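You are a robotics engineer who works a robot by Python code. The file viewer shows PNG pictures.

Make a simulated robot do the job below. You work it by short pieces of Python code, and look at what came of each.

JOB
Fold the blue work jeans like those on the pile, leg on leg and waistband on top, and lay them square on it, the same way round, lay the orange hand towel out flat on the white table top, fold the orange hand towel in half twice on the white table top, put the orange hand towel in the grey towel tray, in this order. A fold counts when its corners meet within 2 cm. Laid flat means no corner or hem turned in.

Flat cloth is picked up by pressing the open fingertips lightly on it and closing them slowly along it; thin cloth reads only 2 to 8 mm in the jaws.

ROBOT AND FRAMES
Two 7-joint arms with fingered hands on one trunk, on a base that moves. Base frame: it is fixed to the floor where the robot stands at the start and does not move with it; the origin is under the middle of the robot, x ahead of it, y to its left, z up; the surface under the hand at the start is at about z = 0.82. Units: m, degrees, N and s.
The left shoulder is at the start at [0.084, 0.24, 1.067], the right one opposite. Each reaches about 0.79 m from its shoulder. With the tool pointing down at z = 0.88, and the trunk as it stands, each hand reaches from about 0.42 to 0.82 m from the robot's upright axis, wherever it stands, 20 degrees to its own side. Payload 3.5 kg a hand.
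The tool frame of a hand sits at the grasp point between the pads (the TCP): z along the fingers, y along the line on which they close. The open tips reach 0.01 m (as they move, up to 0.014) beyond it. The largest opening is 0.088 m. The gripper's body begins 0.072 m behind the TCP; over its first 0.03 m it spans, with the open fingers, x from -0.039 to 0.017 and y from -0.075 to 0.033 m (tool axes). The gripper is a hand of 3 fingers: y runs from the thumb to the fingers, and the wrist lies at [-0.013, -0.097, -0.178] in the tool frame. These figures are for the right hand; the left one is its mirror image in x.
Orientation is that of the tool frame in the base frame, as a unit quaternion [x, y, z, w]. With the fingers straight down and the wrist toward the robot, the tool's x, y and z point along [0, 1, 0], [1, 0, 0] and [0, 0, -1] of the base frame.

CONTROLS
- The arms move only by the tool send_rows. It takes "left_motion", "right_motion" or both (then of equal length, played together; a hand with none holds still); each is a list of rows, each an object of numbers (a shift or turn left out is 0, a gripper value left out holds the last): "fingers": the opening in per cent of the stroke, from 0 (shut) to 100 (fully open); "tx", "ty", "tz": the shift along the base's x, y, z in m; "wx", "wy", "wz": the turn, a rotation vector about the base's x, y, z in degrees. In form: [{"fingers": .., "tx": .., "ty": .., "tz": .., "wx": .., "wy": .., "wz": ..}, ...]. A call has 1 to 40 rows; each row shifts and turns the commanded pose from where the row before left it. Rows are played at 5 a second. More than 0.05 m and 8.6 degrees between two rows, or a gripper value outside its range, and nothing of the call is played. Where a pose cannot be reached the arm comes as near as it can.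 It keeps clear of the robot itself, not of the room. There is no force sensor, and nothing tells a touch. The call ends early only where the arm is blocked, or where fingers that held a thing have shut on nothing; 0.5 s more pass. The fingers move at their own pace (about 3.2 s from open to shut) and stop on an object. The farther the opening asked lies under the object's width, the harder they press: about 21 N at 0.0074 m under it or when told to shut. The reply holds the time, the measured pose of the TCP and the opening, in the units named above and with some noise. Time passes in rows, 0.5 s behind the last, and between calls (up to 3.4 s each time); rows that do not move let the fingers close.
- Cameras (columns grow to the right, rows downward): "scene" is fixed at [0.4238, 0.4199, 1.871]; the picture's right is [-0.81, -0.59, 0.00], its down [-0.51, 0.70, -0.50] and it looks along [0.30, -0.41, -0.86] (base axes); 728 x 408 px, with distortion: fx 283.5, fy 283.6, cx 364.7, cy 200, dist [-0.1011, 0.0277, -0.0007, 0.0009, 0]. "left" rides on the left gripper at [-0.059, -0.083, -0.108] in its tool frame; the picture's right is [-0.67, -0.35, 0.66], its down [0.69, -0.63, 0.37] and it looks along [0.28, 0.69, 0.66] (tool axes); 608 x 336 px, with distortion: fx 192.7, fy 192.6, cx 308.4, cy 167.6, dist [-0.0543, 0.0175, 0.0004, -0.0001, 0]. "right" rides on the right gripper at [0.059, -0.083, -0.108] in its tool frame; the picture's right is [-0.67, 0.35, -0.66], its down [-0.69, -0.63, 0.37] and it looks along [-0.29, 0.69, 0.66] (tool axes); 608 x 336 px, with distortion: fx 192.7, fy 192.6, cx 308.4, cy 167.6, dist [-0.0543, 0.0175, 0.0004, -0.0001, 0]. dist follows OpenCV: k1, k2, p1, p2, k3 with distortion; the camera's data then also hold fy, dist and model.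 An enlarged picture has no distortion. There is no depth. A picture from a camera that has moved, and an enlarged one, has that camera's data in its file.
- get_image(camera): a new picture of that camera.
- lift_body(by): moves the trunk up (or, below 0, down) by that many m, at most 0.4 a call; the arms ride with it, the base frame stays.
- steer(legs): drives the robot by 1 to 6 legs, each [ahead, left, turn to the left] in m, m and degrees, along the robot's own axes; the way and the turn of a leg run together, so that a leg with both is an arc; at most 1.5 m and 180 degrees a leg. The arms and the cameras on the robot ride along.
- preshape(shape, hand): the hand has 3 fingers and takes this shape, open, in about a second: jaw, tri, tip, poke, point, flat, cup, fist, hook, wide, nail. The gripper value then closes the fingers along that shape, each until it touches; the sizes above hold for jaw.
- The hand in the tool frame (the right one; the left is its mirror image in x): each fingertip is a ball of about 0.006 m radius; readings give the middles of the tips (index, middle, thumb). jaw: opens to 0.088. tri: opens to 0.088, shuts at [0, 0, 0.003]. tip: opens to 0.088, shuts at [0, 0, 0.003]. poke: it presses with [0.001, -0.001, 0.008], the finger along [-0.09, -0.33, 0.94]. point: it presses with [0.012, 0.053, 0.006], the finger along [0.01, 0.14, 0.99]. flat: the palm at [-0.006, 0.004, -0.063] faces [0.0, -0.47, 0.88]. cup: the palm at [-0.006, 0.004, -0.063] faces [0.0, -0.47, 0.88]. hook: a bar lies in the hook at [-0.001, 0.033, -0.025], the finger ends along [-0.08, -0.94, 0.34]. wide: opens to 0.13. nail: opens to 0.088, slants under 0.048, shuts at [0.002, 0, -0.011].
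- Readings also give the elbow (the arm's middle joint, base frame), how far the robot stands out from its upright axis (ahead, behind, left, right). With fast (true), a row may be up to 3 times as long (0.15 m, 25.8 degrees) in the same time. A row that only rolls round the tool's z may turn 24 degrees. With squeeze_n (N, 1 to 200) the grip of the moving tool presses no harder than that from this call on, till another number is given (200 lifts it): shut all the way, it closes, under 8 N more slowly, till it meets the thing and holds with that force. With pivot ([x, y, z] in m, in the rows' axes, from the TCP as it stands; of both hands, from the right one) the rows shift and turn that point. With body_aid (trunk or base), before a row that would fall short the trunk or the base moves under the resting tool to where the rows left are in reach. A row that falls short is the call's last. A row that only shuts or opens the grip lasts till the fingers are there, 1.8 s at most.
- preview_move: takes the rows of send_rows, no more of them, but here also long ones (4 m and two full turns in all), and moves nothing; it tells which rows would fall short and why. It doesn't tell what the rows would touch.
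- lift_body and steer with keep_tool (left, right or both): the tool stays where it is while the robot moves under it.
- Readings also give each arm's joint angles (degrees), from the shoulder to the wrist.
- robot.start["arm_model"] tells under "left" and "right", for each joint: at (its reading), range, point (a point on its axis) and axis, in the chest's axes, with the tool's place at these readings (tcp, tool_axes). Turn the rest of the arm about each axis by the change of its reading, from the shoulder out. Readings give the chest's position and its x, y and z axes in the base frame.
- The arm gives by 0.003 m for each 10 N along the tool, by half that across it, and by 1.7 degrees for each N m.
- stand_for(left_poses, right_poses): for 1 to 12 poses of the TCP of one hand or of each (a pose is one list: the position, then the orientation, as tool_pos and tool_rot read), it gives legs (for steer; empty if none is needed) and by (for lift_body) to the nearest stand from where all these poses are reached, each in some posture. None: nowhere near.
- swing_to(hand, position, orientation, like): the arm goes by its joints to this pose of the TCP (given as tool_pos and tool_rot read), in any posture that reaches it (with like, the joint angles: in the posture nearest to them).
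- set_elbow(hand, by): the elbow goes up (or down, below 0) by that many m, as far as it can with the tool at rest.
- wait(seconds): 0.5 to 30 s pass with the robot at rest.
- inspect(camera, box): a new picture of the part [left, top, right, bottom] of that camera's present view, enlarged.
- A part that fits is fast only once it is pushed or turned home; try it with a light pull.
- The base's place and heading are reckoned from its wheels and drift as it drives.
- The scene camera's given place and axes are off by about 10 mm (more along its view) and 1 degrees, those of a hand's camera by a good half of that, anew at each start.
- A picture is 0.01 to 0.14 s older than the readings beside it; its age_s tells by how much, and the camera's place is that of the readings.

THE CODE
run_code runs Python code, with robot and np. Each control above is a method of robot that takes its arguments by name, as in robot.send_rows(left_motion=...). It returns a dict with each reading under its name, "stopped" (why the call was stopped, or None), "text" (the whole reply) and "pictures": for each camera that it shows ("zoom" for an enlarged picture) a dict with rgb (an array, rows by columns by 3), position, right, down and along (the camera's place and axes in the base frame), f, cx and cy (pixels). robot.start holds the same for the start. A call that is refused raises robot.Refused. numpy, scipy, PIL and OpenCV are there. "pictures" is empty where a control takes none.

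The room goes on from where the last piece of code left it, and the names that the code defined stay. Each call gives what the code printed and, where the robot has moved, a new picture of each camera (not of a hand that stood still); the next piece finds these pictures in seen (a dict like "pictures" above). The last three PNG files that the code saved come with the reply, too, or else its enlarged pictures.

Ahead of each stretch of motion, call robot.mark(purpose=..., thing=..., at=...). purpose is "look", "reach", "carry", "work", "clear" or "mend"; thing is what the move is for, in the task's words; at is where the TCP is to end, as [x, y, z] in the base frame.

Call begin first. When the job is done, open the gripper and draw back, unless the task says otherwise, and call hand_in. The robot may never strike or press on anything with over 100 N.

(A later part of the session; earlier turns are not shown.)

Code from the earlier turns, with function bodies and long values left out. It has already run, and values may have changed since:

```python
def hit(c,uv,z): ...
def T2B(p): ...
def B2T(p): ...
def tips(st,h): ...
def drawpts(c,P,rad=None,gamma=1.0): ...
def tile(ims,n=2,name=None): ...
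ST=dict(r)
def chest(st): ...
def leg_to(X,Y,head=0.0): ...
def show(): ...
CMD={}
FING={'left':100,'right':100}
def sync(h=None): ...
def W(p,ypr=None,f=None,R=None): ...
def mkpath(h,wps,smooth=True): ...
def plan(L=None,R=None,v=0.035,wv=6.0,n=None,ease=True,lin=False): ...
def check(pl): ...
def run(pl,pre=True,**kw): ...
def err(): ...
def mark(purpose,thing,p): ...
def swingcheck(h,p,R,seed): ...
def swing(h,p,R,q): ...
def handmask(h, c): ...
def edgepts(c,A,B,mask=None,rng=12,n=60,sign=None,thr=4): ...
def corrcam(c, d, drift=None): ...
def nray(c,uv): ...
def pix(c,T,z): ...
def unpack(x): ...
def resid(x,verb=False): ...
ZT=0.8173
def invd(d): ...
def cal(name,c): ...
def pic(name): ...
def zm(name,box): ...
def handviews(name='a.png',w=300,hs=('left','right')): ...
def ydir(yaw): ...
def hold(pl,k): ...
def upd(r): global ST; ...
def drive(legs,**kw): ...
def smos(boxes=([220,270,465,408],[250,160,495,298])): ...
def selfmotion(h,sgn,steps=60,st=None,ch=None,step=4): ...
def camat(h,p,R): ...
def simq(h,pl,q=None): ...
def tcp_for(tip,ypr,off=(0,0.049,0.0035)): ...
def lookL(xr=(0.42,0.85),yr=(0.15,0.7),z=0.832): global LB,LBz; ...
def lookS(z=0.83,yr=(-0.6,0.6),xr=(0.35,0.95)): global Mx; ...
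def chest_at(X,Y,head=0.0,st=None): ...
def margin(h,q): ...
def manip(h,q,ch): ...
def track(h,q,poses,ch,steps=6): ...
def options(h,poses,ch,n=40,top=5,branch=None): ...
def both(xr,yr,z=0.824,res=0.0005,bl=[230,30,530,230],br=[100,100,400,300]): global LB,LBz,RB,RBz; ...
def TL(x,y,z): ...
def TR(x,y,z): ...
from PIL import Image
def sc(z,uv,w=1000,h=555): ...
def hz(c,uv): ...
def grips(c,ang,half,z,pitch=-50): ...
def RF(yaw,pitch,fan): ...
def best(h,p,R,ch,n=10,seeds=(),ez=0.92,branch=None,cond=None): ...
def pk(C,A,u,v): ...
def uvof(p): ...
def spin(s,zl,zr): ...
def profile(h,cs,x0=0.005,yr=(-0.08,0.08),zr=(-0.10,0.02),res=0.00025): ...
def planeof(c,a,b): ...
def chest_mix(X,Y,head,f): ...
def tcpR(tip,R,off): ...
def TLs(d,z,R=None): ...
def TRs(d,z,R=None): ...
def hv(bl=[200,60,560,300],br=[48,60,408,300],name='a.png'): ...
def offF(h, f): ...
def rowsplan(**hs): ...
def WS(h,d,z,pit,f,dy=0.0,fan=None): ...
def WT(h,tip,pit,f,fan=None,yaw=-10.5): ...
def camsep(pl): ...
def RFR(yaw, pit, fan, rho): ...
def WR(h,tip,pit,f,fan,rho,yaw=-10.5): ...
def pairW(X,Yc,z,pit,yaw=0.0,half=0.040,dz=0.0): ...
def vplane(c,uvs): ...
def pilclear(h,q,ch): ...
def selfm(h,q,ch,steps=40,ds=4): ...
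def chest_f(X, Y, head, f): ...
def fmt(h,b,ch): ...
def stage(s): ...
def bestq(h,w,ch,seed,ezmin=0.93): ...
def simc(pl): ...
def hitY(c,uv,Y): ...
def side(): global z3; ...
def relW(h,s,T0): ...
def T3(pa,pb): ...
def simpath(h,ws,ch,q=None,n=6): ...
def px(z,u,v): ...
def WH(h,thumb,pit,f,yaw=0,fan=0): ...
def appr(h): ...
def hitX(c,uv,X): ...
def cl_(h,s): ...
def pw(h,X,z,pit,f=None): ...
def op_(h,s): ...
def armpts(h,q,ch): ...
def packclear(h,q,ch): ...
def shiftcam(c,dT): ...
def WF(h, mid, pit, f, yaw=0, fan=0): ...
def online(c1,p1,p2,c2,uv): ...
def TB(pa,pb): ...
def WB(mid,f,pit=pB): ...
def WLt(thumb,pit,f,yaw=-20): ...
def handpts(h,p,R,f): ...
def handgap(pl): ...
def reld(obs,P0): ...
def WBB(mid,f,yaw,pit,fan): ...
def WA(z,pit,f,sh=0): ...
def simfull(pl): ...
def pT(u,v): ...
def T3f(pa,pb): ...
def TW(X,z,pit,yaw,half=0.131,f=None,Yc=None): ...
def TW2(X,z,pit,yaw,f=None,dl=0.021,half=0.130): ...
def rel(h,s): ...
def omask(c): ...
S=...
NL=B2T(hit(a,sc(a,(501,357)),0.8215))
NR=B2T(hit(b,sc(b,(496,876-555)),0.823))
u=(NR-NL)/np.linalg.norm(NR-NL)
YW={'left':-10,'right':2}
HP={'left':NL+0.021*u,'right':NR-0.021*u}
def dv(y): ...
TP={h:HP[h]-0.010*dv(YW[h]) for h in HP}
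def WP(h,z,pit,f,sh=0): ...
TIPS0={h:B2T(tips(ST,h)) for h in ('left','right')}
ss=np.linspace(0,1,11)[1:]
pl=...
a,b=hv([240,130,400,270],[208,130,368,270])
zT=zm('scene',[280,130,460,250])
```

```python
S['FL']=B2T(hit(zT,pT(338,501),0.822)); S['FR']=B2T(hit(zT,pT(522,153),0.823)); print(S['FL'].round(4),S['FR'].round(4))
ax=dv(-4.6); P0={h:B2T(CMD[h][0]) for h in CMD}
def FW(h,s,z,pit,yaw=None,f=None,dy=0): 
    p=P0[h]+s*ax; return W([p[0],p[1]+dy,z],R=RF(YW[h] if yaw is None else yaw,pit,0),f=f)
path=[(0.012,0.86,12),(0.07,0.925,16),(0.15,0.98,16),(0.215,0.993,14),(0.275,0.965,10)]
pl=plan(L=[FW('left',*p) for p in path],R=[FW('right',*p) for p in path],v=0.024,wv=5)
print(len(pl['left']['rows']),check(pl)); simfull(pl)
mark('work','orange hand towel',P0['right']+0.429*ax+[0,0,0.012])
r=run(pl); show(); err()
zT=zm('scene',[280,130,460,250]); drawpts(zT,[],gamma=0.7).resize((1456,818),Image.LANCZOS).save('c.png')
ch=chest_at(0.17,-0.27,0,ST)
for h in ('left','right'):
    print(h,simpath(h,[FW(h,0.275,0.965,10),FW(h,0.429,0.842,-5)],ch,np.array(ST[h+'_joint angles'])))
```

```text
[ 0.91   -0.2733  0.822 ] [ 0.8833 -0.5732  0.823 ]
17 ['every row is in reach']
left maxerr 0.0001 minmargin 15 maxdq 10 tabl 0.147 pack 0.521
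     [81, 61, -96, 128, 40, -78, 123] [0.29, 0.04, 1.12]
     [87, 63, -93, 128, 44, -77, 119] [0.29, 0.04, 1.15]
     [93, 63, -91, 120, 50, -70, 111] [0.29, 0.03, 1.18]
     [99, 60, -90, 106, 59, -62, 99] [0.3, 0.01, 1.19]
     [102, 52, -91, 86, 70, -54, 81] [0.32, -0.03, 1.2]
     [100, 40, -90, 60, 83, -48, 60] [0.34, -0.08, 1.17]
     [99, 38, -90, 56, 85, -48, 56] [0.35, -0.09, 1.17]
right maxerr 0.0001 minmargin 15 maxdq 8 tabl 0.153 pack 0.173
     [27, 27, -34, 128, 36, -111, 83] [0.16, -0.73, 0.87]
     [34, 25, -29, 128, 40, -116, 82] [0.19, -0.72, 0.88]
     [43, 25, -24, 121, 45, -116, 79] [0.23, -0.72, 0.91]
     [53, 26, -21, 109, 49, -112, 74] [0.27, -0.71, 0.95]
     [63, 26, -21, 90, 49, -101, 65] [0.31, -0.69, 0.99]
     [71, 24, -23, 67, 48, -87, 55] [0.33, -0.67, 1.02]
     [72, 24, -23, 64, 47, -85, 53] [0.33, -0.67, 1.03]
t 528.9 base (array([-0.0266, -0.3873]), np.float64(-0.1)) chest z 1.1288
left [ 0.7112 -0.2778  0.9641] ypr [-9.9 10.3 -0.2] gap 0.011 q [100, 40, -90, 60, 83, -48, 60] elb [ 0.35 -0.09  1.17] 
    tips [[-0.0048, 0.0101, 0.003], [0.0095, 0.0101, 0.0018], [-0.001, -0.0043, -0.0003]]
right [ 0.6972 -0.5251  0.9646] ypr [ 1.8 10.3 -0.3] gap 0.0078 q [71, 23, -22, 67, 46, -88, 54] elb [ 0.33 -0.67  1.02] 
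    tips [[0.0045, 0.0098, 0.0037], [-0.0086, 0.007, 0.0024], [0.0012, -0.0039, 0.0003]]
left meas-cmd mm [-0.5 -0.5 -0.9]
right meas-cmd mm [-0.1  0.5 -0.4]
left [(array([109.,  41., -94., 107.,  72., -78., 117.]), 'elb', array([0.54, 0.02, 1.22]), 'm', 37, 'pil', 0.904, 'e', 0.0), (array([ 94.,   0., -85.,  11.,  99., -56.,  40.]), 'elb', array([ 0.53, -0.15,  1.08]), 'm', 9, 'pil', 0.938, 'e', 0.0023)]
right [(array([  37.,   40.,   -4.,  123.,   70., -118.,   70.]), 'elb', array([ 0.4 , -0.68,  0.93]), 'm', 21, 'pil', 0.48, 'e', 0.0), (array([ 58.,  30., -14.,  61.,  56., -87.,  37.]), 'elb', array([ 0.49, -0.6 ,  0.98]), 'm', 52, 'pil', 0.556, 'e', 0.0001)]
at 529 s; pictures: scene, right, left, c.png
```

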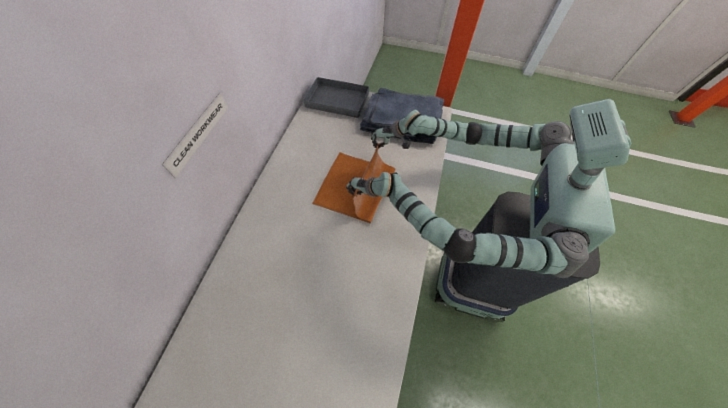

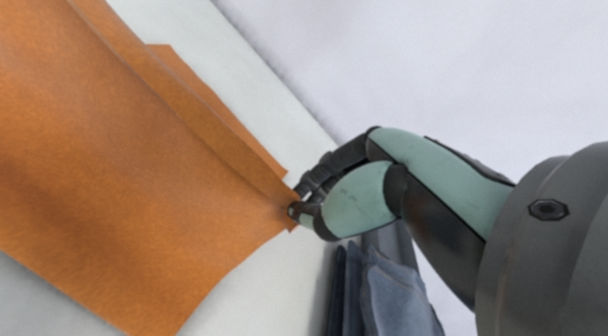

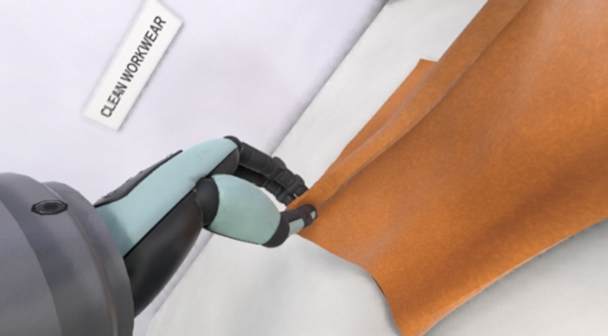

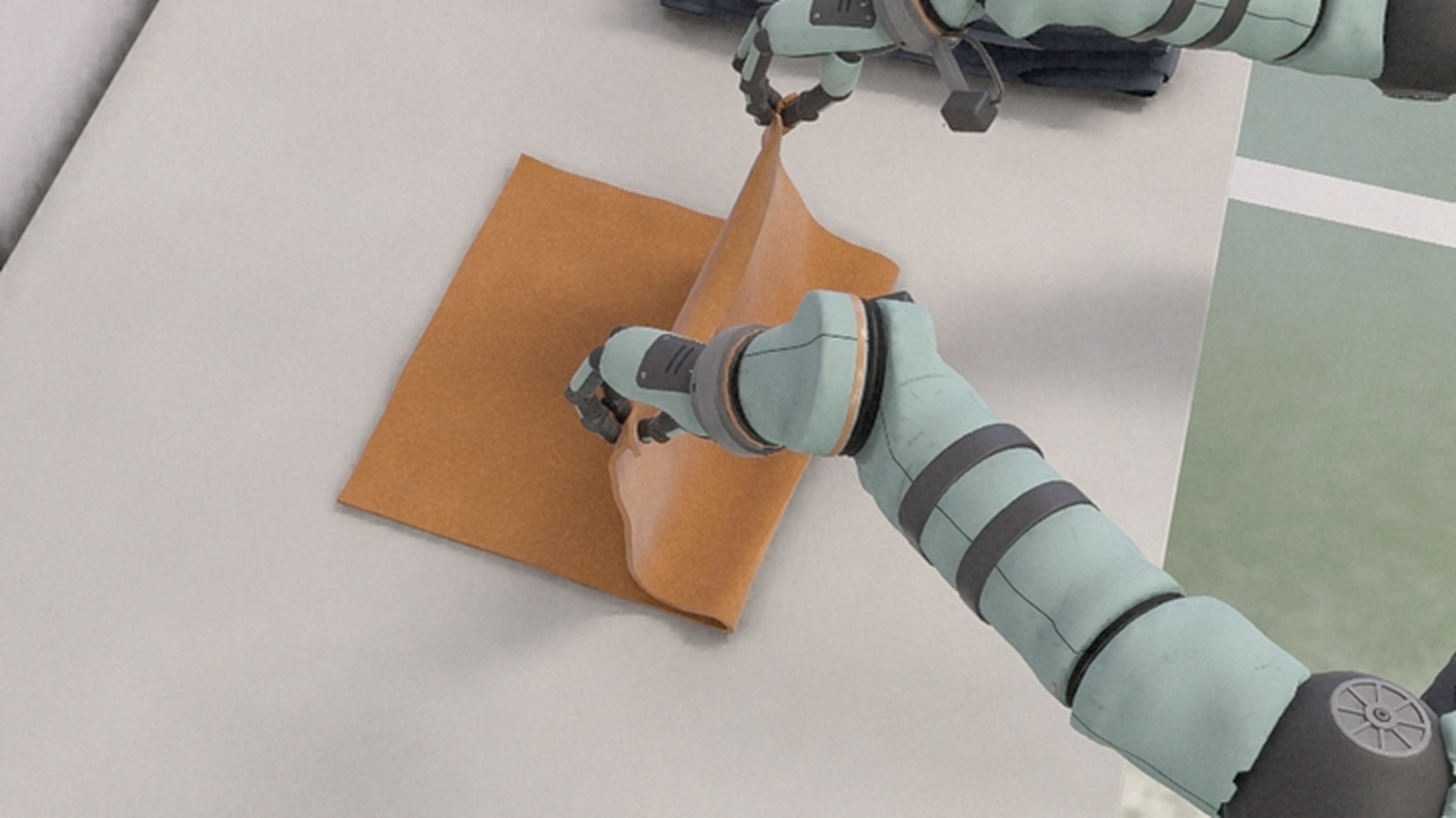

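```python
lg=leg_to(0.176,-0.285,0.0); print(lg)
r=drive([lg],keep_tool='both'); print(r.get('stopped')); show(); err()
print(packclear('right',np.array(ST['right_joint angles']),chest(ST)))
cl=pic('left');cr=pic('right')
tile([drawpts(z,[],gamma=0.7).resize((1000,555),Image.LANCZOS) for z in (cl,cr)],1,'a.png')
zT=zm('scene',[280,130,460,250]); drawpts(zT,[],gamma=0.7).resize((1456,818),Image.LANCZOS).save('c.png')
```

```text
[0.2024607858716201, 0.10242767665446527, 0.09999999999999787]
None
t 534.0 base (array([ 0.1773, -0.2818]), np.float64(-0.2)) chest z 1.1298
left [ 0.7137 -0.2789  0.9646] ypr [-9.9 10.3 -0.1] gap 0.0101 q [108, 44, -94, 111, 71, -80, 119] elb [0.54 0.03 1.22] 
    tips [[-0.0048, 0.0101, 0.003], [0.009, 0.0098, 0.0031], [-0.001, -0.0043, -0.0003]]
right [ 0.6996 -0.5254  0.9647] ypr [ 1.8 10.3 -0.1] gap 0.0078 q [38, 40, -7, 125, 70, -119, 74] elb [ 0.41 -0.69  0.94] 
    tips [[0.0045, 0.0098, 0.0037], [-0.0086, 0.007, 0.0024], [0.0012, -0.0039, 0.0003]]
left meas-cmd mm [ 2.  -1.6 -0.4]
right meas-cmd mm [ 2.4  0.2 -0.3]
0.07543779486948994
at 534 s; pictures: scene, a.png, c.png
```

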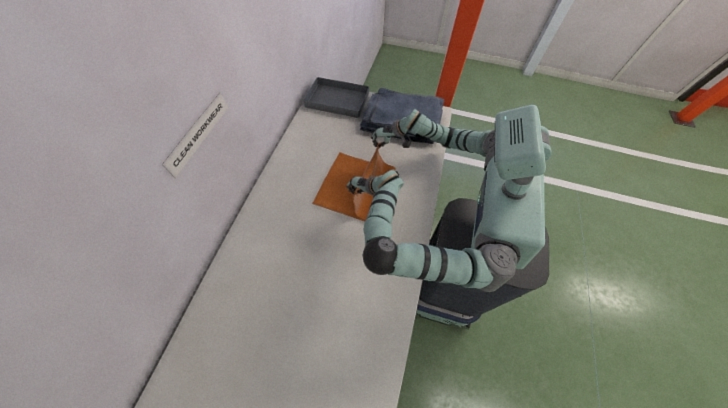

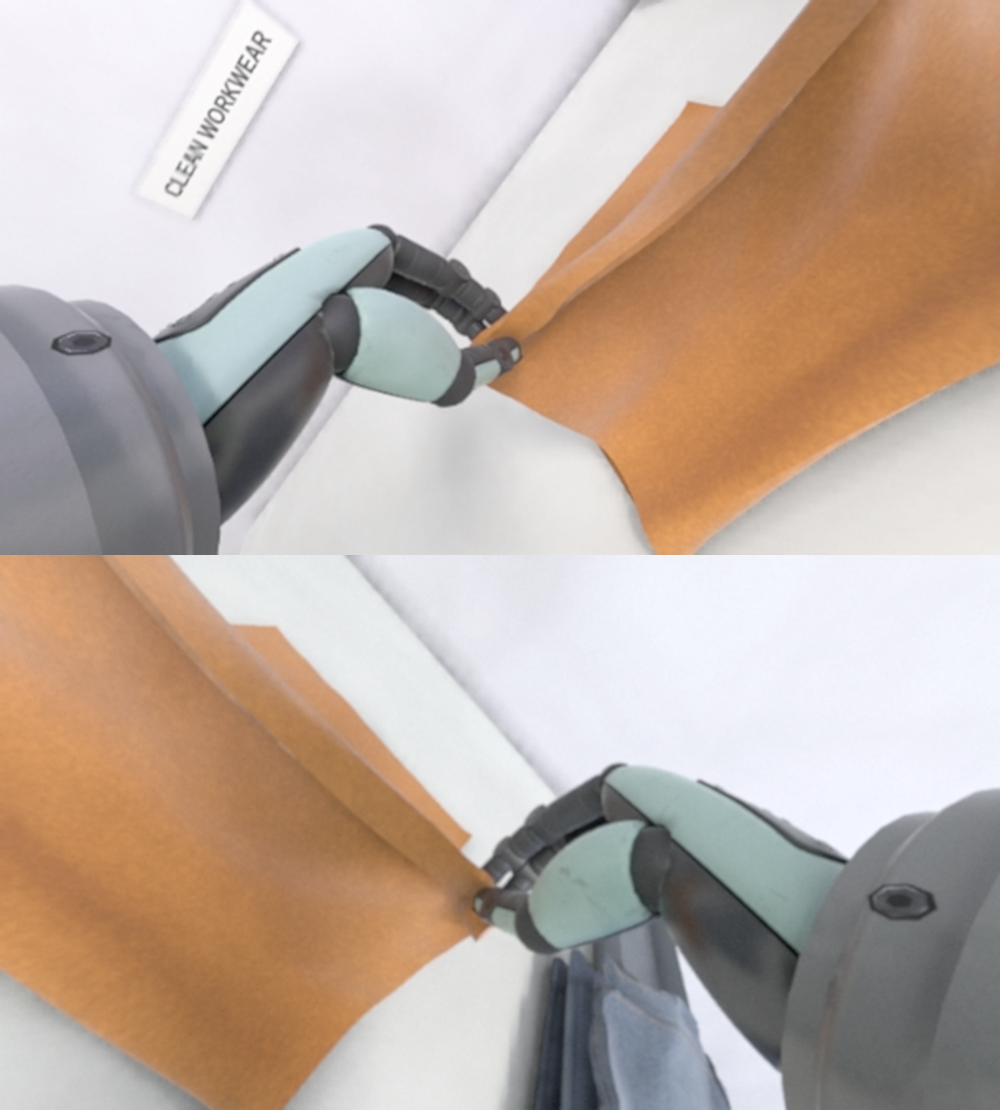

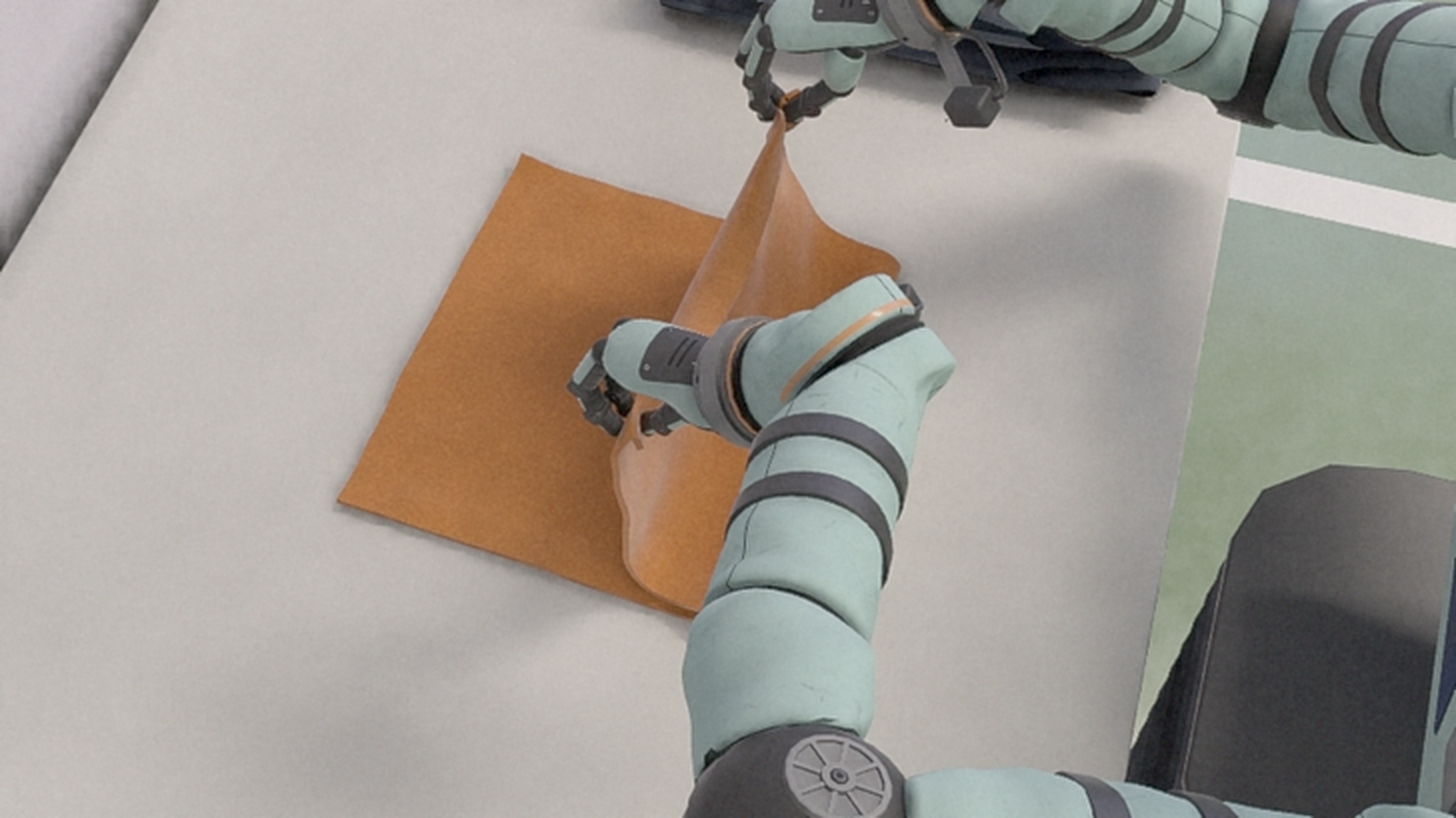

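```python
print('FR',B2T(hit(cl,sc(cl,(688,102)),0.823)).round(4),'FL',B2T(hit(cr,sc(cr,(276,627-555)),0.823)).round(4),'FR',B2T(hit(cr,sc(cr,(471,836-555)),0.823)).round(4))
path=[(0.34,0.91,7),(0.400,0.858,3)]
pl=plan(L=[FW('left',*p,dy=0.003) for p in path],R=[FW('right',*p,dy=0.003) for p in path],v=0.02,wv=5)
print(len(pl['left']['rows']),check(pl),round(min(packclear('right',x[0],chest(ST)) for x in simq('right',pl)),3))
r=run(pl); show(); err()
a,b=hv([240,110,440,290],[168,110,368,290])
zT=zm('scene',[295,135,405,230]); drawpts(zT,[],gamma=0.7).resize((1456,818),Image.LANCZOS).save('c.png')
```

```text
FR [ 0.902  -0.5474  0.823 ] FL [ 0.9071 -0.2423  0.823 ] FR [ 0.8987 -0.5427  0.823 ]
11 ['every row is in reach'] 0.075
t 537.4 base (array([ 0.1772, -0.2818]), np.float64(-0.2)) chest z 1.1298
left [ 0.8382 -0.2855  0.8581] ypr [-9.8  3.4 -0.3] gap 0.0099 q [96, 26, -94, 66, 73, -55, 84] elb [ 0.56 -0.04  1.13] 
    tips [[-0.0048, 0.0101, 0.003], [0.009, 0.0098, 0.0031], [-0.001, -0.0043, -0.0003]]
right [ 0.8242 -0.5322  0.8586] ypr [ 2.   3.5 -0. ] gap 0.0078 q [47, 33, -15, 85, 53, -88, 48] elb [ 0.46 -0.65  0.95] 
    tips [[0.0048, 0.0084, 0.0029], [-0.0086, 0.007, 0.0024], [0.0004, -0.0041, 0.0003]]
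left meas-cmd mm [ 1.8 -1.2  0.1]
right meas-cmd mm [2.4 0.4 0.6]
at 538 s; pictures: scene, right, left, a.png, c.png
```

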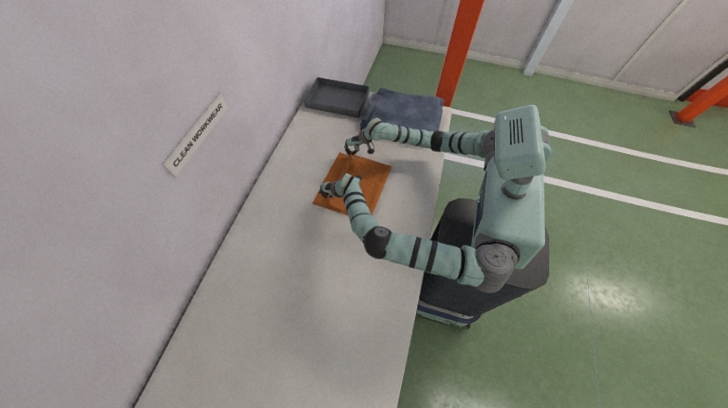

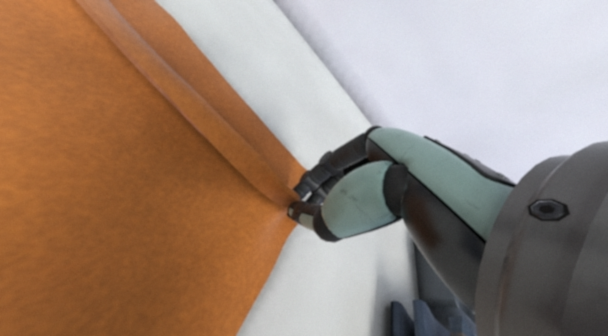

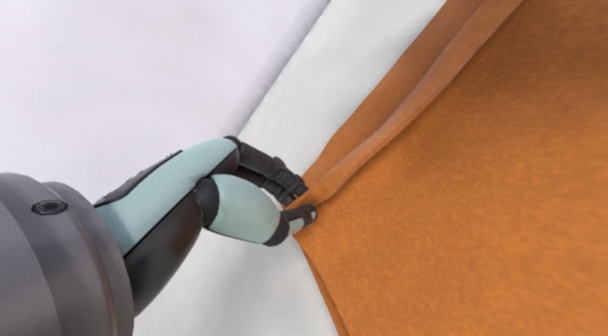

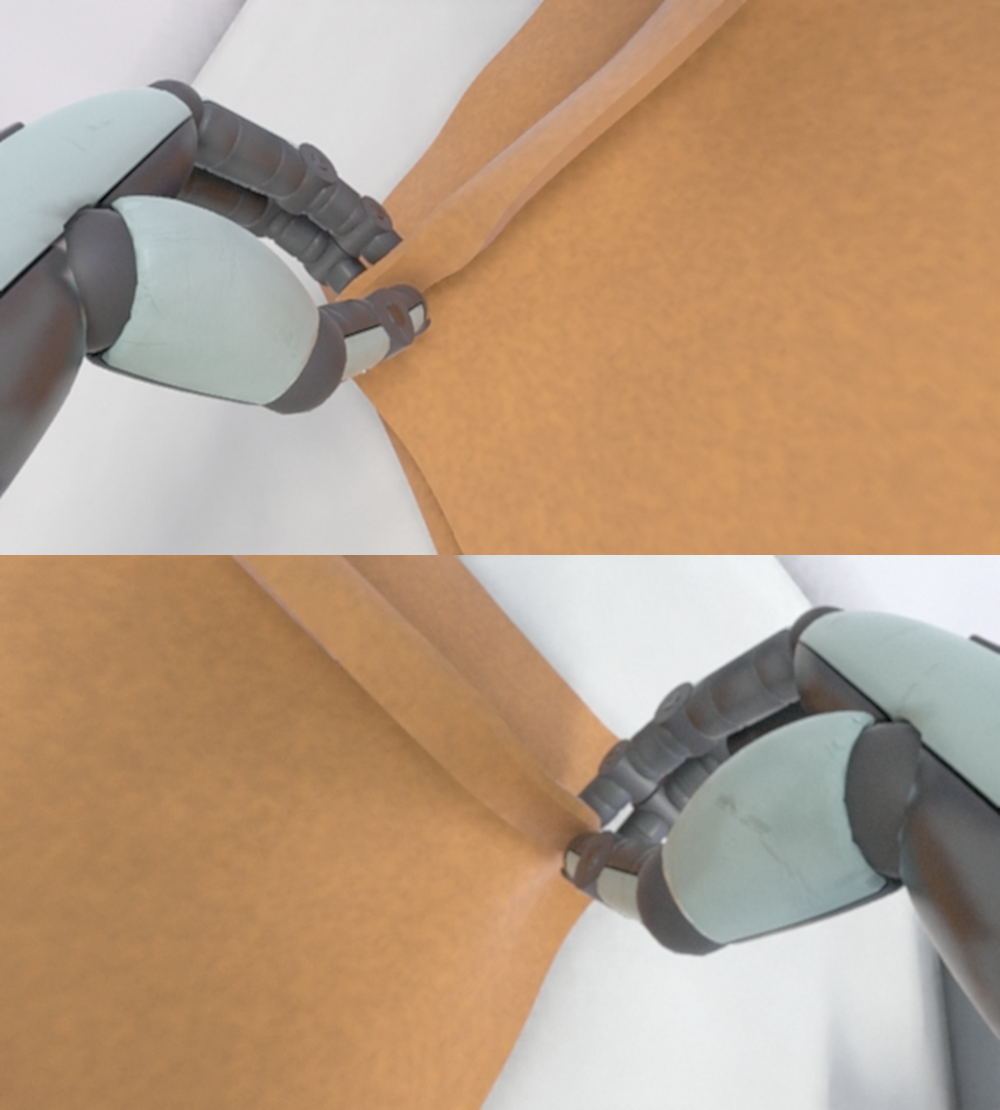

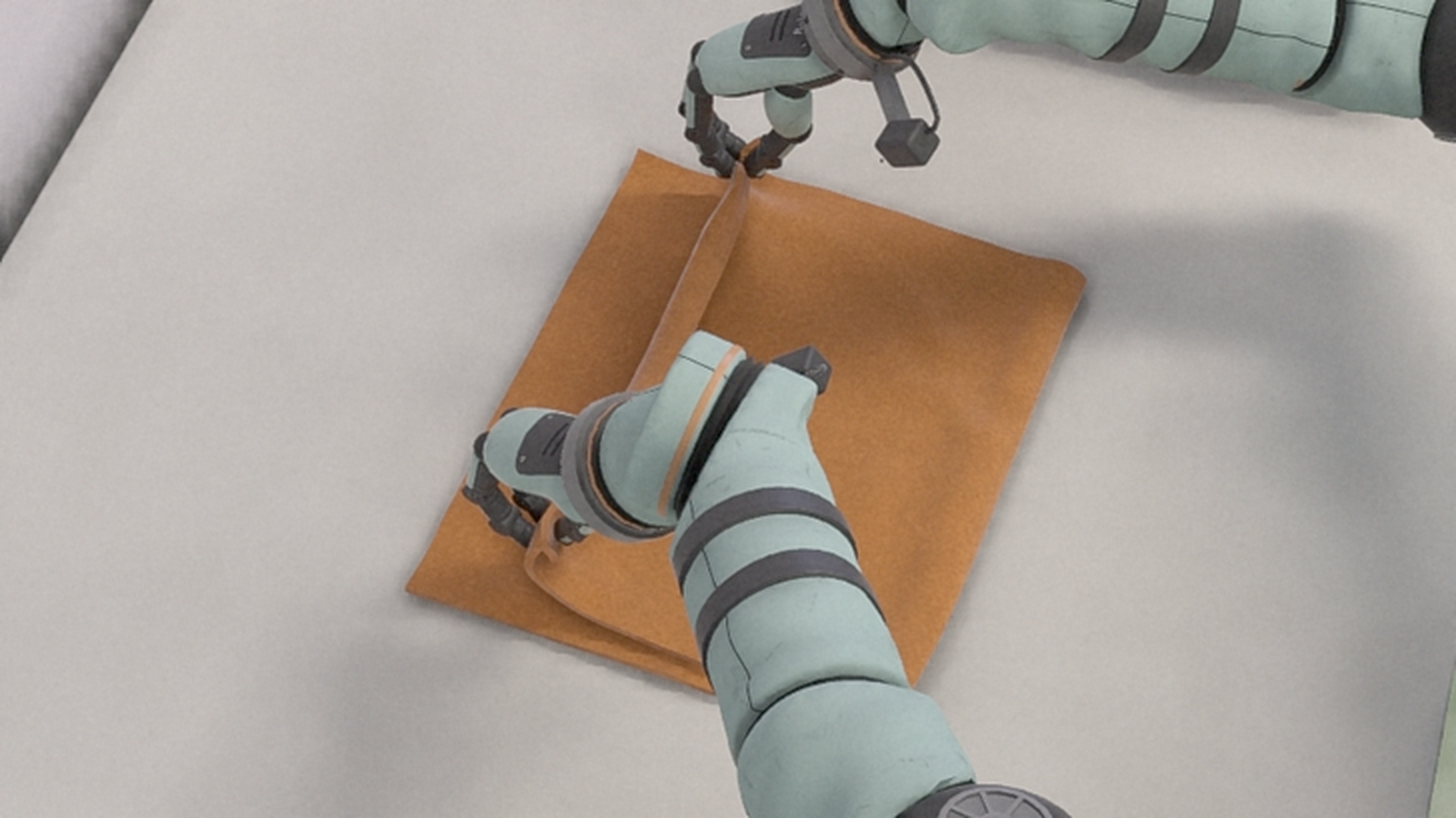

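```python
print('hemL',[B2T(hit(a,sc(a,uv),0.823)).round(4).tolist() for uv in ((390,195),(440,135),(540,2))])
print('left edge',[B2T(hit(a,sc(a,uv),0.822)).round(4).tolist() for uv in ((322,290),(385,425),(437,553))])
print('top left edge',[B2T(hit(a,sc(a,uv),0.829)).round(4).tolist() for uv in ((462,553),)])
print('hemR',[B2T(hit(b,sc(b,(u_,v_-555)),0.823)).round(4).tolist() for u_,v_ in ((612,735),(550,660),(462,557))])
print('top right edge',[B2T(hit(b,sc(b,(u_,v_-555)),0.829)).round(4).tolist() for u_,v_ in ((481,1108),(525,1020))])
S['FL']=B2T(hit(zT,pT(404,589),0.822)); S['FR']=B2T(hit(zT,pT(638,149),0.823)); print(S['FL'].round(4),S['FR'].round(4))
print('thumb tips scene',B2T(hit(zT,pT(756,168),0.858)).round(4),B2T(tips(ST,'right'))[2].round(4))
print('fingertip scene',B2T(hit(zT,pT(522,536),0.856)).round(4),B2T(tips(ST,'left'))[1].round(4))
print('foldR',B2T(hit(zT,pT(1087,280),0.830)).round(4))
```

```text
hemL [[0.9078, -0.2902, 0.823], [0.906, -0.3202, 0.823], [0.9073, -0.3799, 0.823]]
left edge [[0.9064, -0.243, 0.822], [0.8421, -0.2418, 0.822], [0.8038, -0.2389, 0.822]]
top left edge [[0.7962, -0.2501, 0.829]]
hemR [[0.8972, -0.5316, 0.823], [0.9002, -0.4948, 0.823], [0.903, -0.4472, 0.823]]
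top right edge [[0.7708, -0.5482, 0.829], [0.7914, -0.5485, 0.829]]
[ 0.9115 -0.2735  0.822 ] [ 0.8844 -0.5724  0.823 ]
thumb tips scene [ 0.8082 -0.5495  0.858 ] [ 0.8201 -0.532   0.8581]
fingertip scene [ 0.8546 -0.3     0.856 ] [ 0.8495 -0.2783  0.8555]
foldR [ 0.6231 -0.5448  0.83  ]
at 538 s; pictures: none, as the robot has not moved
```

```python
TG={'left':np.array([0.869,-0.266,0.841]),'right':np.array([0.857,-0.515,0.841])}
YW={'left':-8,'right':2}
pl=plan(L=[W(TG['left']+[-0.012,0.001,0.011],R=RF(-9,1,0)),W(TG['left'],R=RF(-8,-1,0))],R=[W(TG['right']+[-0.012,0.001,0.011],R=RF(2,1,0)),W(TG['right'],R=RF(2,-1,0))],n=6)
r=run(pl); err()
TH0={h:B2T(CMD[h][0]+CMD[h][1]@np.array([0,-0.007,0.0025])) for h in CMD}
def rel(h,s): return WH(h,TH0[h]+np.array([0.003*s,0,0.004*s]),-1+6*s,56*s,YW[h],0)
ss=np.linspace(0,1,10)[1:]
pl=rowsplan(left=[rel('left',s) for s in ss],right=[rel('right',s) for s in ss])
mark('clear','orange hand towel',[0.885,-0.515,0.90])
r=run(pl); show()
a,b=hv([220,100,460,290],[148,100,388,290])
zT=zm('scene',[295,135,405,230]); drawpts(zT,[],gamma=0.7).resize((1456,818),Image.LANCZOS).save('c.png')
```

```text
left meas-cmd mm [ 2.3 -0.6 -0.6]
right meas-cmd mm [2.9 0.9 0.5]
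t 541.9 base (array([ 0.1772, -0.2818]), np.float64(-0.2)) chest z 1.1298
left [ 0.8979 -0.2707  0.8477] ypr [-8.   5.1 -0.3] gap 0.0473 q [93, 17, -91, 40, 79, -47, 64] elb [ 0.56 -0.08  1.1 ] 
    tips [[-0.0048, 0.0294, 0.0034], [0.0092, 0.0312, 0.003], [-0.0001, -0.0311, 0.0035]]
right [ 0.8867 -0.5135  0.848 ] ypr [2.2 5.2 0. ] gap 0.0492 q [58, 28, -19, 64, 47, -75, 40] elb [ 0.5  -0.61  0.97] 
    tips [[0.0053, 0.0303, 0.0044], [-0.0087, 0.03, 0.0027], [-0.0004, -0.0311, 0.0028]]
at 542 s; pictures: scene, right, left, a.png, c.png
```

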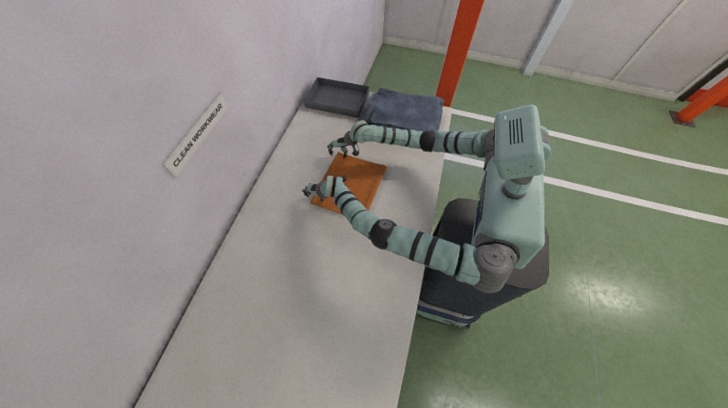

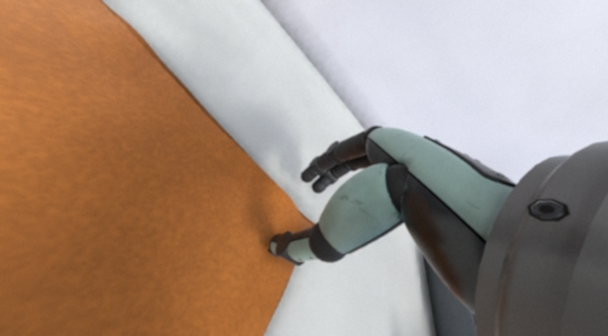

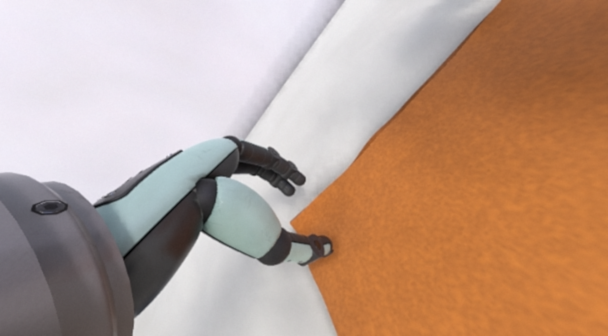

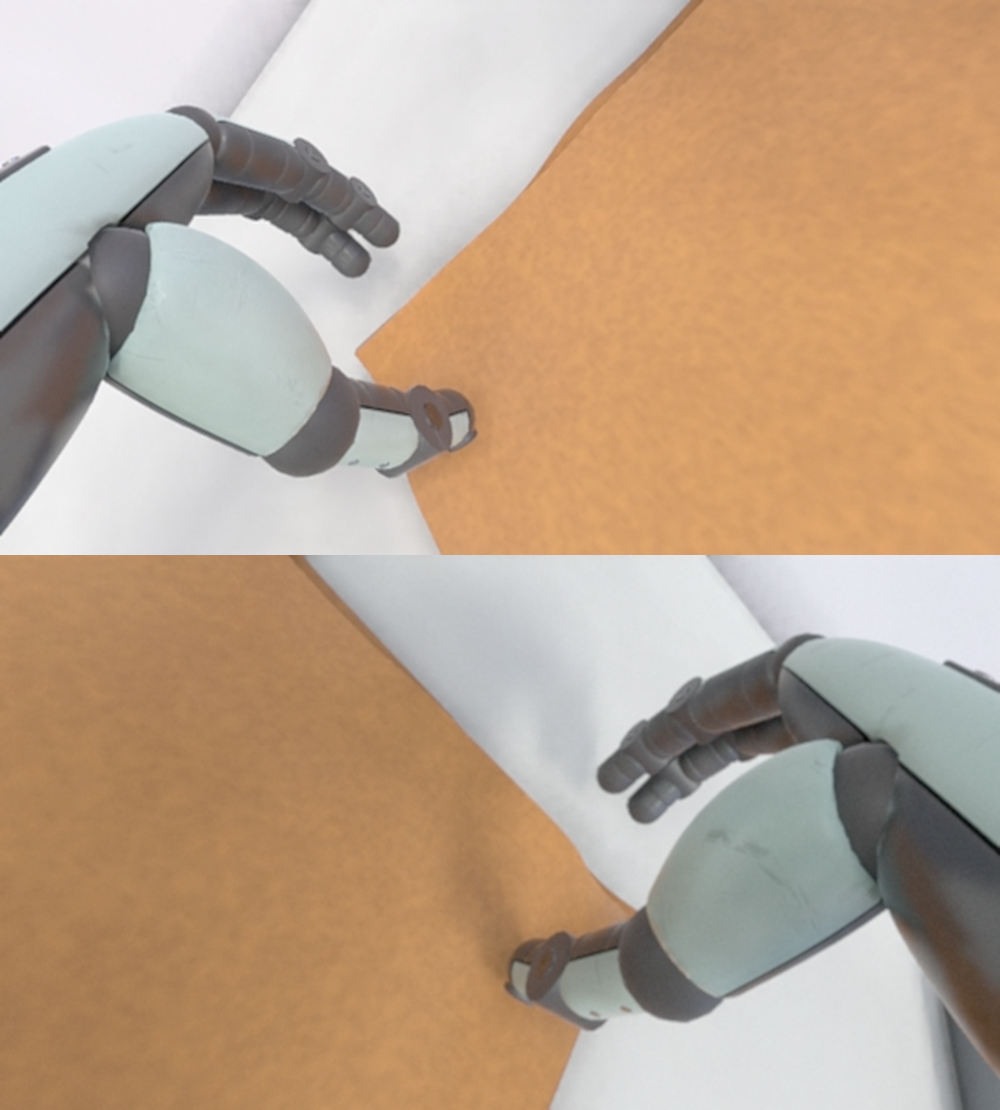

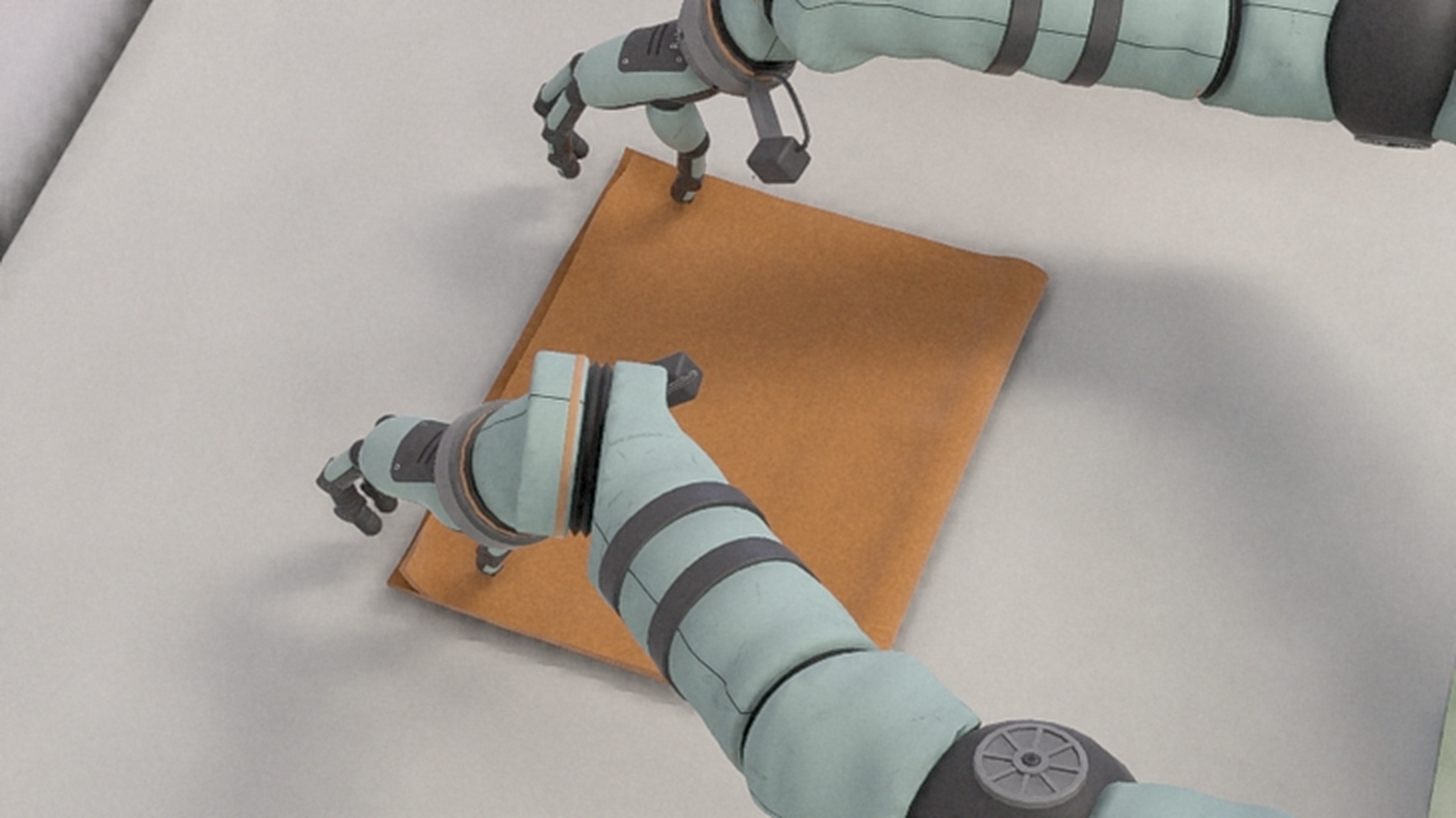

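```python
cl=pic('left');cr=pic('right')
print('FL top',B2T(hit(a,sc(a,(355,352)),0.836)).round(4),'left edge',[B2T(hit(cl,uv,0.828)).round(4).tolist() for uv in ((315,285),(337,335))])
print('right edge',[B2T(hit(cr,uv,0.828)).round(4).tolist() for uv in ((290,275),(264,335))],'far',B2T(hit(b,sc(b,(630,908-555)),0.824)).round(4))
SS={k:B2T(hit(zT,pT(*uv),z)) for k,uv,z in (('FLb',(387,583),0.821),('FR',(627,147),0.828),('NR',(1048,276),0.829),('Nmid',(893,645),0.829))}
for k in SS: print(k,SS[k].round(4))
qL=np.array(ST['left_joint angles']);qR=np.array(ST['right_joint angles']);ch=chest(ST)
for fan in (-20,-28,-35):
    print('R',fan); 
    for o in simpath('right',[W([0.88,-0.53,0.89],R=RF(45,5,fan/2)),W([0.878,-0.53,0.834],R=RF(87,8,fan)),W([0.885,-0.40,0.93],R=RF(87,5,fan)),W([0.89,-0.285,0.85],R=RF(87,0,fan)),W([0.89,-0.26,0.855],R=RF(87,5,fan))],ch,qR)[1:]: print('   ',o)
for fan in (0,12,22):
    print('L',fan)
    for o in simpath('left',[W([0.78,-0.40,0.90],R=RF(-50,0,fan/2)),W([0.675,-0.51,0.834],R=RF(-93,-8,fan)),W([0.675,-0.53,0.834],R=RF(-93,-12,fan)),W([0.68,-0.39,0.93],R=RF(-93,0,fan)),W([0.69,-0.275,0.85],R=RF(-93,10,fan))],ch,qL)[1:]: print('   ',o)
```

```text
FL top [ 0.9135 -0.2435  0.836 ] left edge [[0.8608, -0.236, 0.828], [0.8293, -0.2361, 0.828]]
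right edge [[0.8501, -0.5389, 0.828], [0.814, -0.5376, 0.828]] far [ 0.9029 -0.5435  0.824 ]
FLb [ 0.9213 -0.275   0.821 ]
FR [ 0.8891 -0.5683  0.828 ]
NR [ 0.644  -0.5426  0.829 ]
Nmid [ 0.6676 -0.3035  0.829 ]
R -20
    (array([ 79.,  27.,  -3.,   5.,  98., -86., -93.]), 'elb', array([ 0.55, -0.58,  1.08]), 'm', 2, 'pil', 0.565, 'e', 0.0058)
    (array([ 93.,  18.,  -8.,   3.,  92., -83., -77.]), 'elb', array([ 0.56, -0.51,  1.13]), 'm', 1, 'pil', 0.642, 'e', 0.0126)
    (array([ 90.,   3., -15.,   3.,  82., -64., -76.]), 'elb', array([ 0.55, -0.44,  1.1 ]), 'm', 1, 'pil', 0.655, 'e', 0.0157)
    (array([ 90.,   2., -18.,   3.,  90., -62., -78.]), 'elb', array([ 0.54, -0.43,  1.09]), 'm', 1, 'pil', 0.655, 'e', 0.0194)
R -28
    (array([ 63.,  31., -10.,  36., 104., -80., -84.]), 'elb', array([ 0.51, -0.62,  1.  ]), 'm', 34, 'pil', 0.53, 'e', 0.0001)
    (array([ 71.,  26., -20.,  53.,  94., -79., -56.]), 'elb', array([ 0.54, -0.58,  1.03]), 'm', 49, 'pil', 0.58, 'e', 0.0)
    (array([ 80.,   8., -26.,  25.,  82., -60., -68.]), 'elb', array([ 0.54, -0.47,  1.04]), 'm', 23, 'pil', 0.65, 'e', 0.0)
    (array([ 82.,   5., -23.,  20.,  86., -57., -74.]), 'elb', array([ 0.54, -0.46,  1.05]), 'm', 17, 'pil', 0.653, 'e', 0.0001)
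R -35
    (array([ 57.,  33., -12.,  47., 103., -72., -87.]), 'elb', array([ 0.49, -0.64,  0.98]), 'm', 45, 'pil', 0.516, 'e', 0.0001)
    (array([ 66.,  29., -23.,  61.,  90., -71., -58.]), 'elb', array([ 0.52, -0.6 ,  1.01]), 'm', 51, 'pil', 0.561, 'e', 0.0)
    (array([ 73.,  11., -31.,  41.,  76., -55., -63.]), 'elb', array([ 0.53, -0.5 ,  1.01]), 'm', 34, 'pil', 0.641, 'e', 0.0001)
    (array([ 73.,   9., -29.,  38.,  78., -52., -67.]), 'elb', array([ 0.53, -0.49,  1.01]), 'm', 31, 'pil', 0.645, 'e', 0.0001)
L 0
    (array([ 96., -18., -69.,  11., 121., -71., -34.]), 'elb', array([ 0.48, -0.25,  1.08]), 'm', 4, 'pil', 0.67, 'e', 0.001)
    (array([ 99., -17., -84.,  15., 134., -68., -30.]), 'elb', array([ 0.49, -0.25,  1.09]), 'm', 6, 'pil', 0.667, 'e', 0.0224)
    (array([ 99.,  27., -83.,  75., 130., -57., -19.]), 'elb', array([ 0.56, -0.04,  1.15]), 'm', 34, 'pil', 0.787, 'e', 0.0)
    (array([ 77.,  43., -75.,  83., 132., -52., -43.]), 'elb', array([0.53, 0.07, 1.07]), 'm', 31, 'pil', 0.902, 'e', 0.0)
L 12
    (array([ 94.,  -4., -80.,  46., 104., -56., -16.]), 'elb', array([ 0.52, -0.19,  1.08]), 'm', 19, 'pil', 0.669, 'e', 0.0001)
    (array([ 97., -16., -77.,  26., 108., -62., -24.]), 'elb', array([ 0.49, -0.24,  1.08]), 'm', 7, 'pil', 0.65, 'e', 0.0001)
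    (array([ 94.,  30., -76.,  86., 105., -55.,  -8.]), 'elb', array([ 0.56, -0.02,  1.13]), 'm', 52, 'pil', 0.787, 'e', 0.0)
    (array([ 71.,  46., -69.,  94., 108., -44., -35.]), 'elb', array([0.51, 0.09, 1.05]), 'm', 50, 'pil', 0.902, 'e', 0.0)
L 22
    (array([ 97.,   0., -89.,  58.,  90., -47.,  -5.]), 'elb', array([ 0.53, -0.17,  1.1 ]), 'm', 23, 'pil', 0.669, 'e', 0.0)
    (array([ 98.,  -8., -87.,  45.,  96., -52., -11.]), 'elb', array([ 0.51, -0.21,  1.09]), 'm', 14, 'pil', 0.65, 'e', 0.0)
    (array([ 99.,  33., -85.,  94.,  88., -44.,   2.]), 'elb', array([ 0.56, -0.02,  1.16]), 'm', 49, 'pil', 0.787, 'e', 0.0)
    (array([ 81.,  50., -86., 101.,  88., -23., -25.]), 'elb', array([0.52, 0.09, 1.1 ]), 'm', 42, 'pil', 0.902, 'e', 0.0001)
at 542 s; pictures: none, as the robot has not moved
```

```python
def armgap(pl):
    ch=chest(ST); Q={h:[o[0] for o in simq(h,pl)] if h in pl else None for h in ('left','right')}; out=[]
    for k in range(len(next(iter(pl.values()))['p'])):
        S_=[]
        for h in ('left','right'):
            q=Q[h][k] if Q[h] is not None else np.array(ST[h+'_joint angles'])
            P,r_=handpts(h,pl[h]['p'][k],pl[h]['R'][k],pl[h]['f'][k]) if h in pl else handpts(h,CMD[h][0],CMD[h][1],FING[h])
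            A_=T2B(armpts(h,q,ch)); S_.append((np.vstack([P,A_]),np.r_[r_,np.full(len(A_),0.05)]))
        D=np.linalg.norm(S_[0][0][:,None]-S_[1][0][None],axis=2)-S_[0][1][:,None]-S_[1][1][None]; out.append(round(float(D.min()),3))
    return out
Y2={'left':-92,'right':84}; F2={'left':22,'right':-31}
def WI(h,idx,pit,f,yaw,fan):   # by the index fingertip
    R=RF(yaw,pit,fan); o=offF(h,f); o[0]=0.005*(1 if h=='right' else -1); return W(tcpR(idx,R,o),R=R,f=f)
OUT={'right':np.array([0.879,-0.5525]),'left':np.array([0.678,-0.544])}
def P2(h,z,pit,f,sh=0):
    p=[OUT[h][0],OUT[h][1]+sh,z]
    return WH(h,p,pit,f,Y2[h],F2[h]) if h=='right' else WI(h,p,pit,f,Y2[h],F2[h])
Ll=[W([0.87,-0.285,0.885],R=RF(-20,5,3),f=54),W([0.76,-0.41,0.905],R=RF(-58,0,14),f=50),P2('left',0.852,-5,48)]
Rr=[W([0.885,-0.515,0.878],R=RF(15,8,-5),f=54),W([0.878,-0.522,0.885],R=RF(52,9,-20),f=50),P2('right',0.850,10,48)]
pl=plan(L=Ll,R=Rr,v=0.03,wv=7)
print(len(pl['left']['rows']),check(pl),armgap(pl)); simfull(pl)
```

```text
15 ['every row is in reach'] [0.095, 0.101, 0.109, 0.116, 0.117, 0.093, 0.073, 0.059, 0.043, 0.029, 0.024, 0.03, 0.045, 0.046, 0.048]
left maxerr 0.0002 minmargin 24 maxdq 8 tabl 0.166 pack 0.285
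     [93, 19, -91, 43, 79, -48, 63] [0.56, -0.08, 1.1]
     [97, 26, -91, 60, 80, -49, 55] [0.56, -0.05, 1.13]
     [100, 23, -91, 69, 81, -50, 45] [0.56, -0.07, 1.15]
     [102, 16, -89, 69, 85, -49, 28] [0.56, -0.11, 1.15]
     [100, 6, -88, 63, 89, -46, 6] [0.55, -0.15, 1.12]
     [99, 1, -87, 58, 91, -46, -5] [0.54, -0.17, 1.11]
right maxerr 0.0001 minmargin 46 maxdq 11 tabl 0.148 pack 0.112
     [58, 29, -19, 65, 48, -75, 38] [0.5, -0.61, 0.97]
     [58, 33, -20, 68, 57, -70, 18] [0.5, -0.63, 0.98]
     [57, 36, -21, 69, 69, -66, -8] [0.49, -0.65, 0.99]
     [56, 37, -19, 65, 84, -65, -36] [0.49, -0.66, 0.99]
     [57, 35, -15, 54, 99, -70, -67] [0.49, -0.64, 0.99]
     [59, 34, -13, 48, 104, -74, -78] [0.5, -0.64, 0.99]
at 542 s; pictures: scene
```

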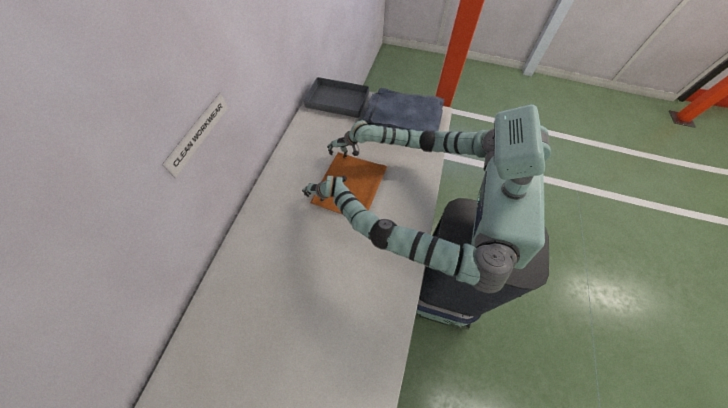

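```python
Ll=[W([0.86,-0.28,0.885],R=RF(-20,5,3),f=54),W([0.725,-0.385,0.90],R=RF(-58,0,14),f=50),P2('left',0.852,-5,48)]
pl=plan(L=Ll,R=Rr,v=0.03,wv=7)
g=armgap(pl); print(len(pl['left']['rows']),check(pl),min(g))
if min(g)>0.035:
    mark('reach','orange hand towel',B2T(pl['right']['p'][-1]))
    r=run(pl); show()
    cl=pic('left');cr=pic('right')
    a,b=hv([220,100,460,290],[148,100,388,290])
    zT=zm('scene',[295,135,405,230]); drawpts(zT,[],gamma=0.7).resize((1456,818),Image.LANCZOS).save('c.png')
```

```text
15 ['every row is in reach'] 0.048
t 546.1 base (array([ 0.1772, -0.2818]), np.float64(-0.2)) chest z 1.1302
left [ 0.6856 -0.5181  0.8589] ypr [-93.8  -5.1  21.6] gap 0.0429 q [100, 1, -89, 58, 93, -44, -5] elb [ 0.53 -0.17  1.11] 
    tips [[-0.0057, 0.0273, 0.0033], [0.0091, 0.0276, 0.0038], [-0.0009, -0.0278, 0.0031]]
right [ 0.8836 -0.5251  0.8575] ypr [ 77.6  12.2 -30.4] gap 0.0431 q [59, 33, -12, 48, 104, -74, -78] elb [ 0.5  -0.63  0.99] 
    tips [[0.0054, 0.0269, 0.0041], [-0.0091, 0.0276, 0.0029], [-0.0005, -0.0285, 0.0037]]
at 546 s; pictures: scene, right, left, a.png, c.png
```

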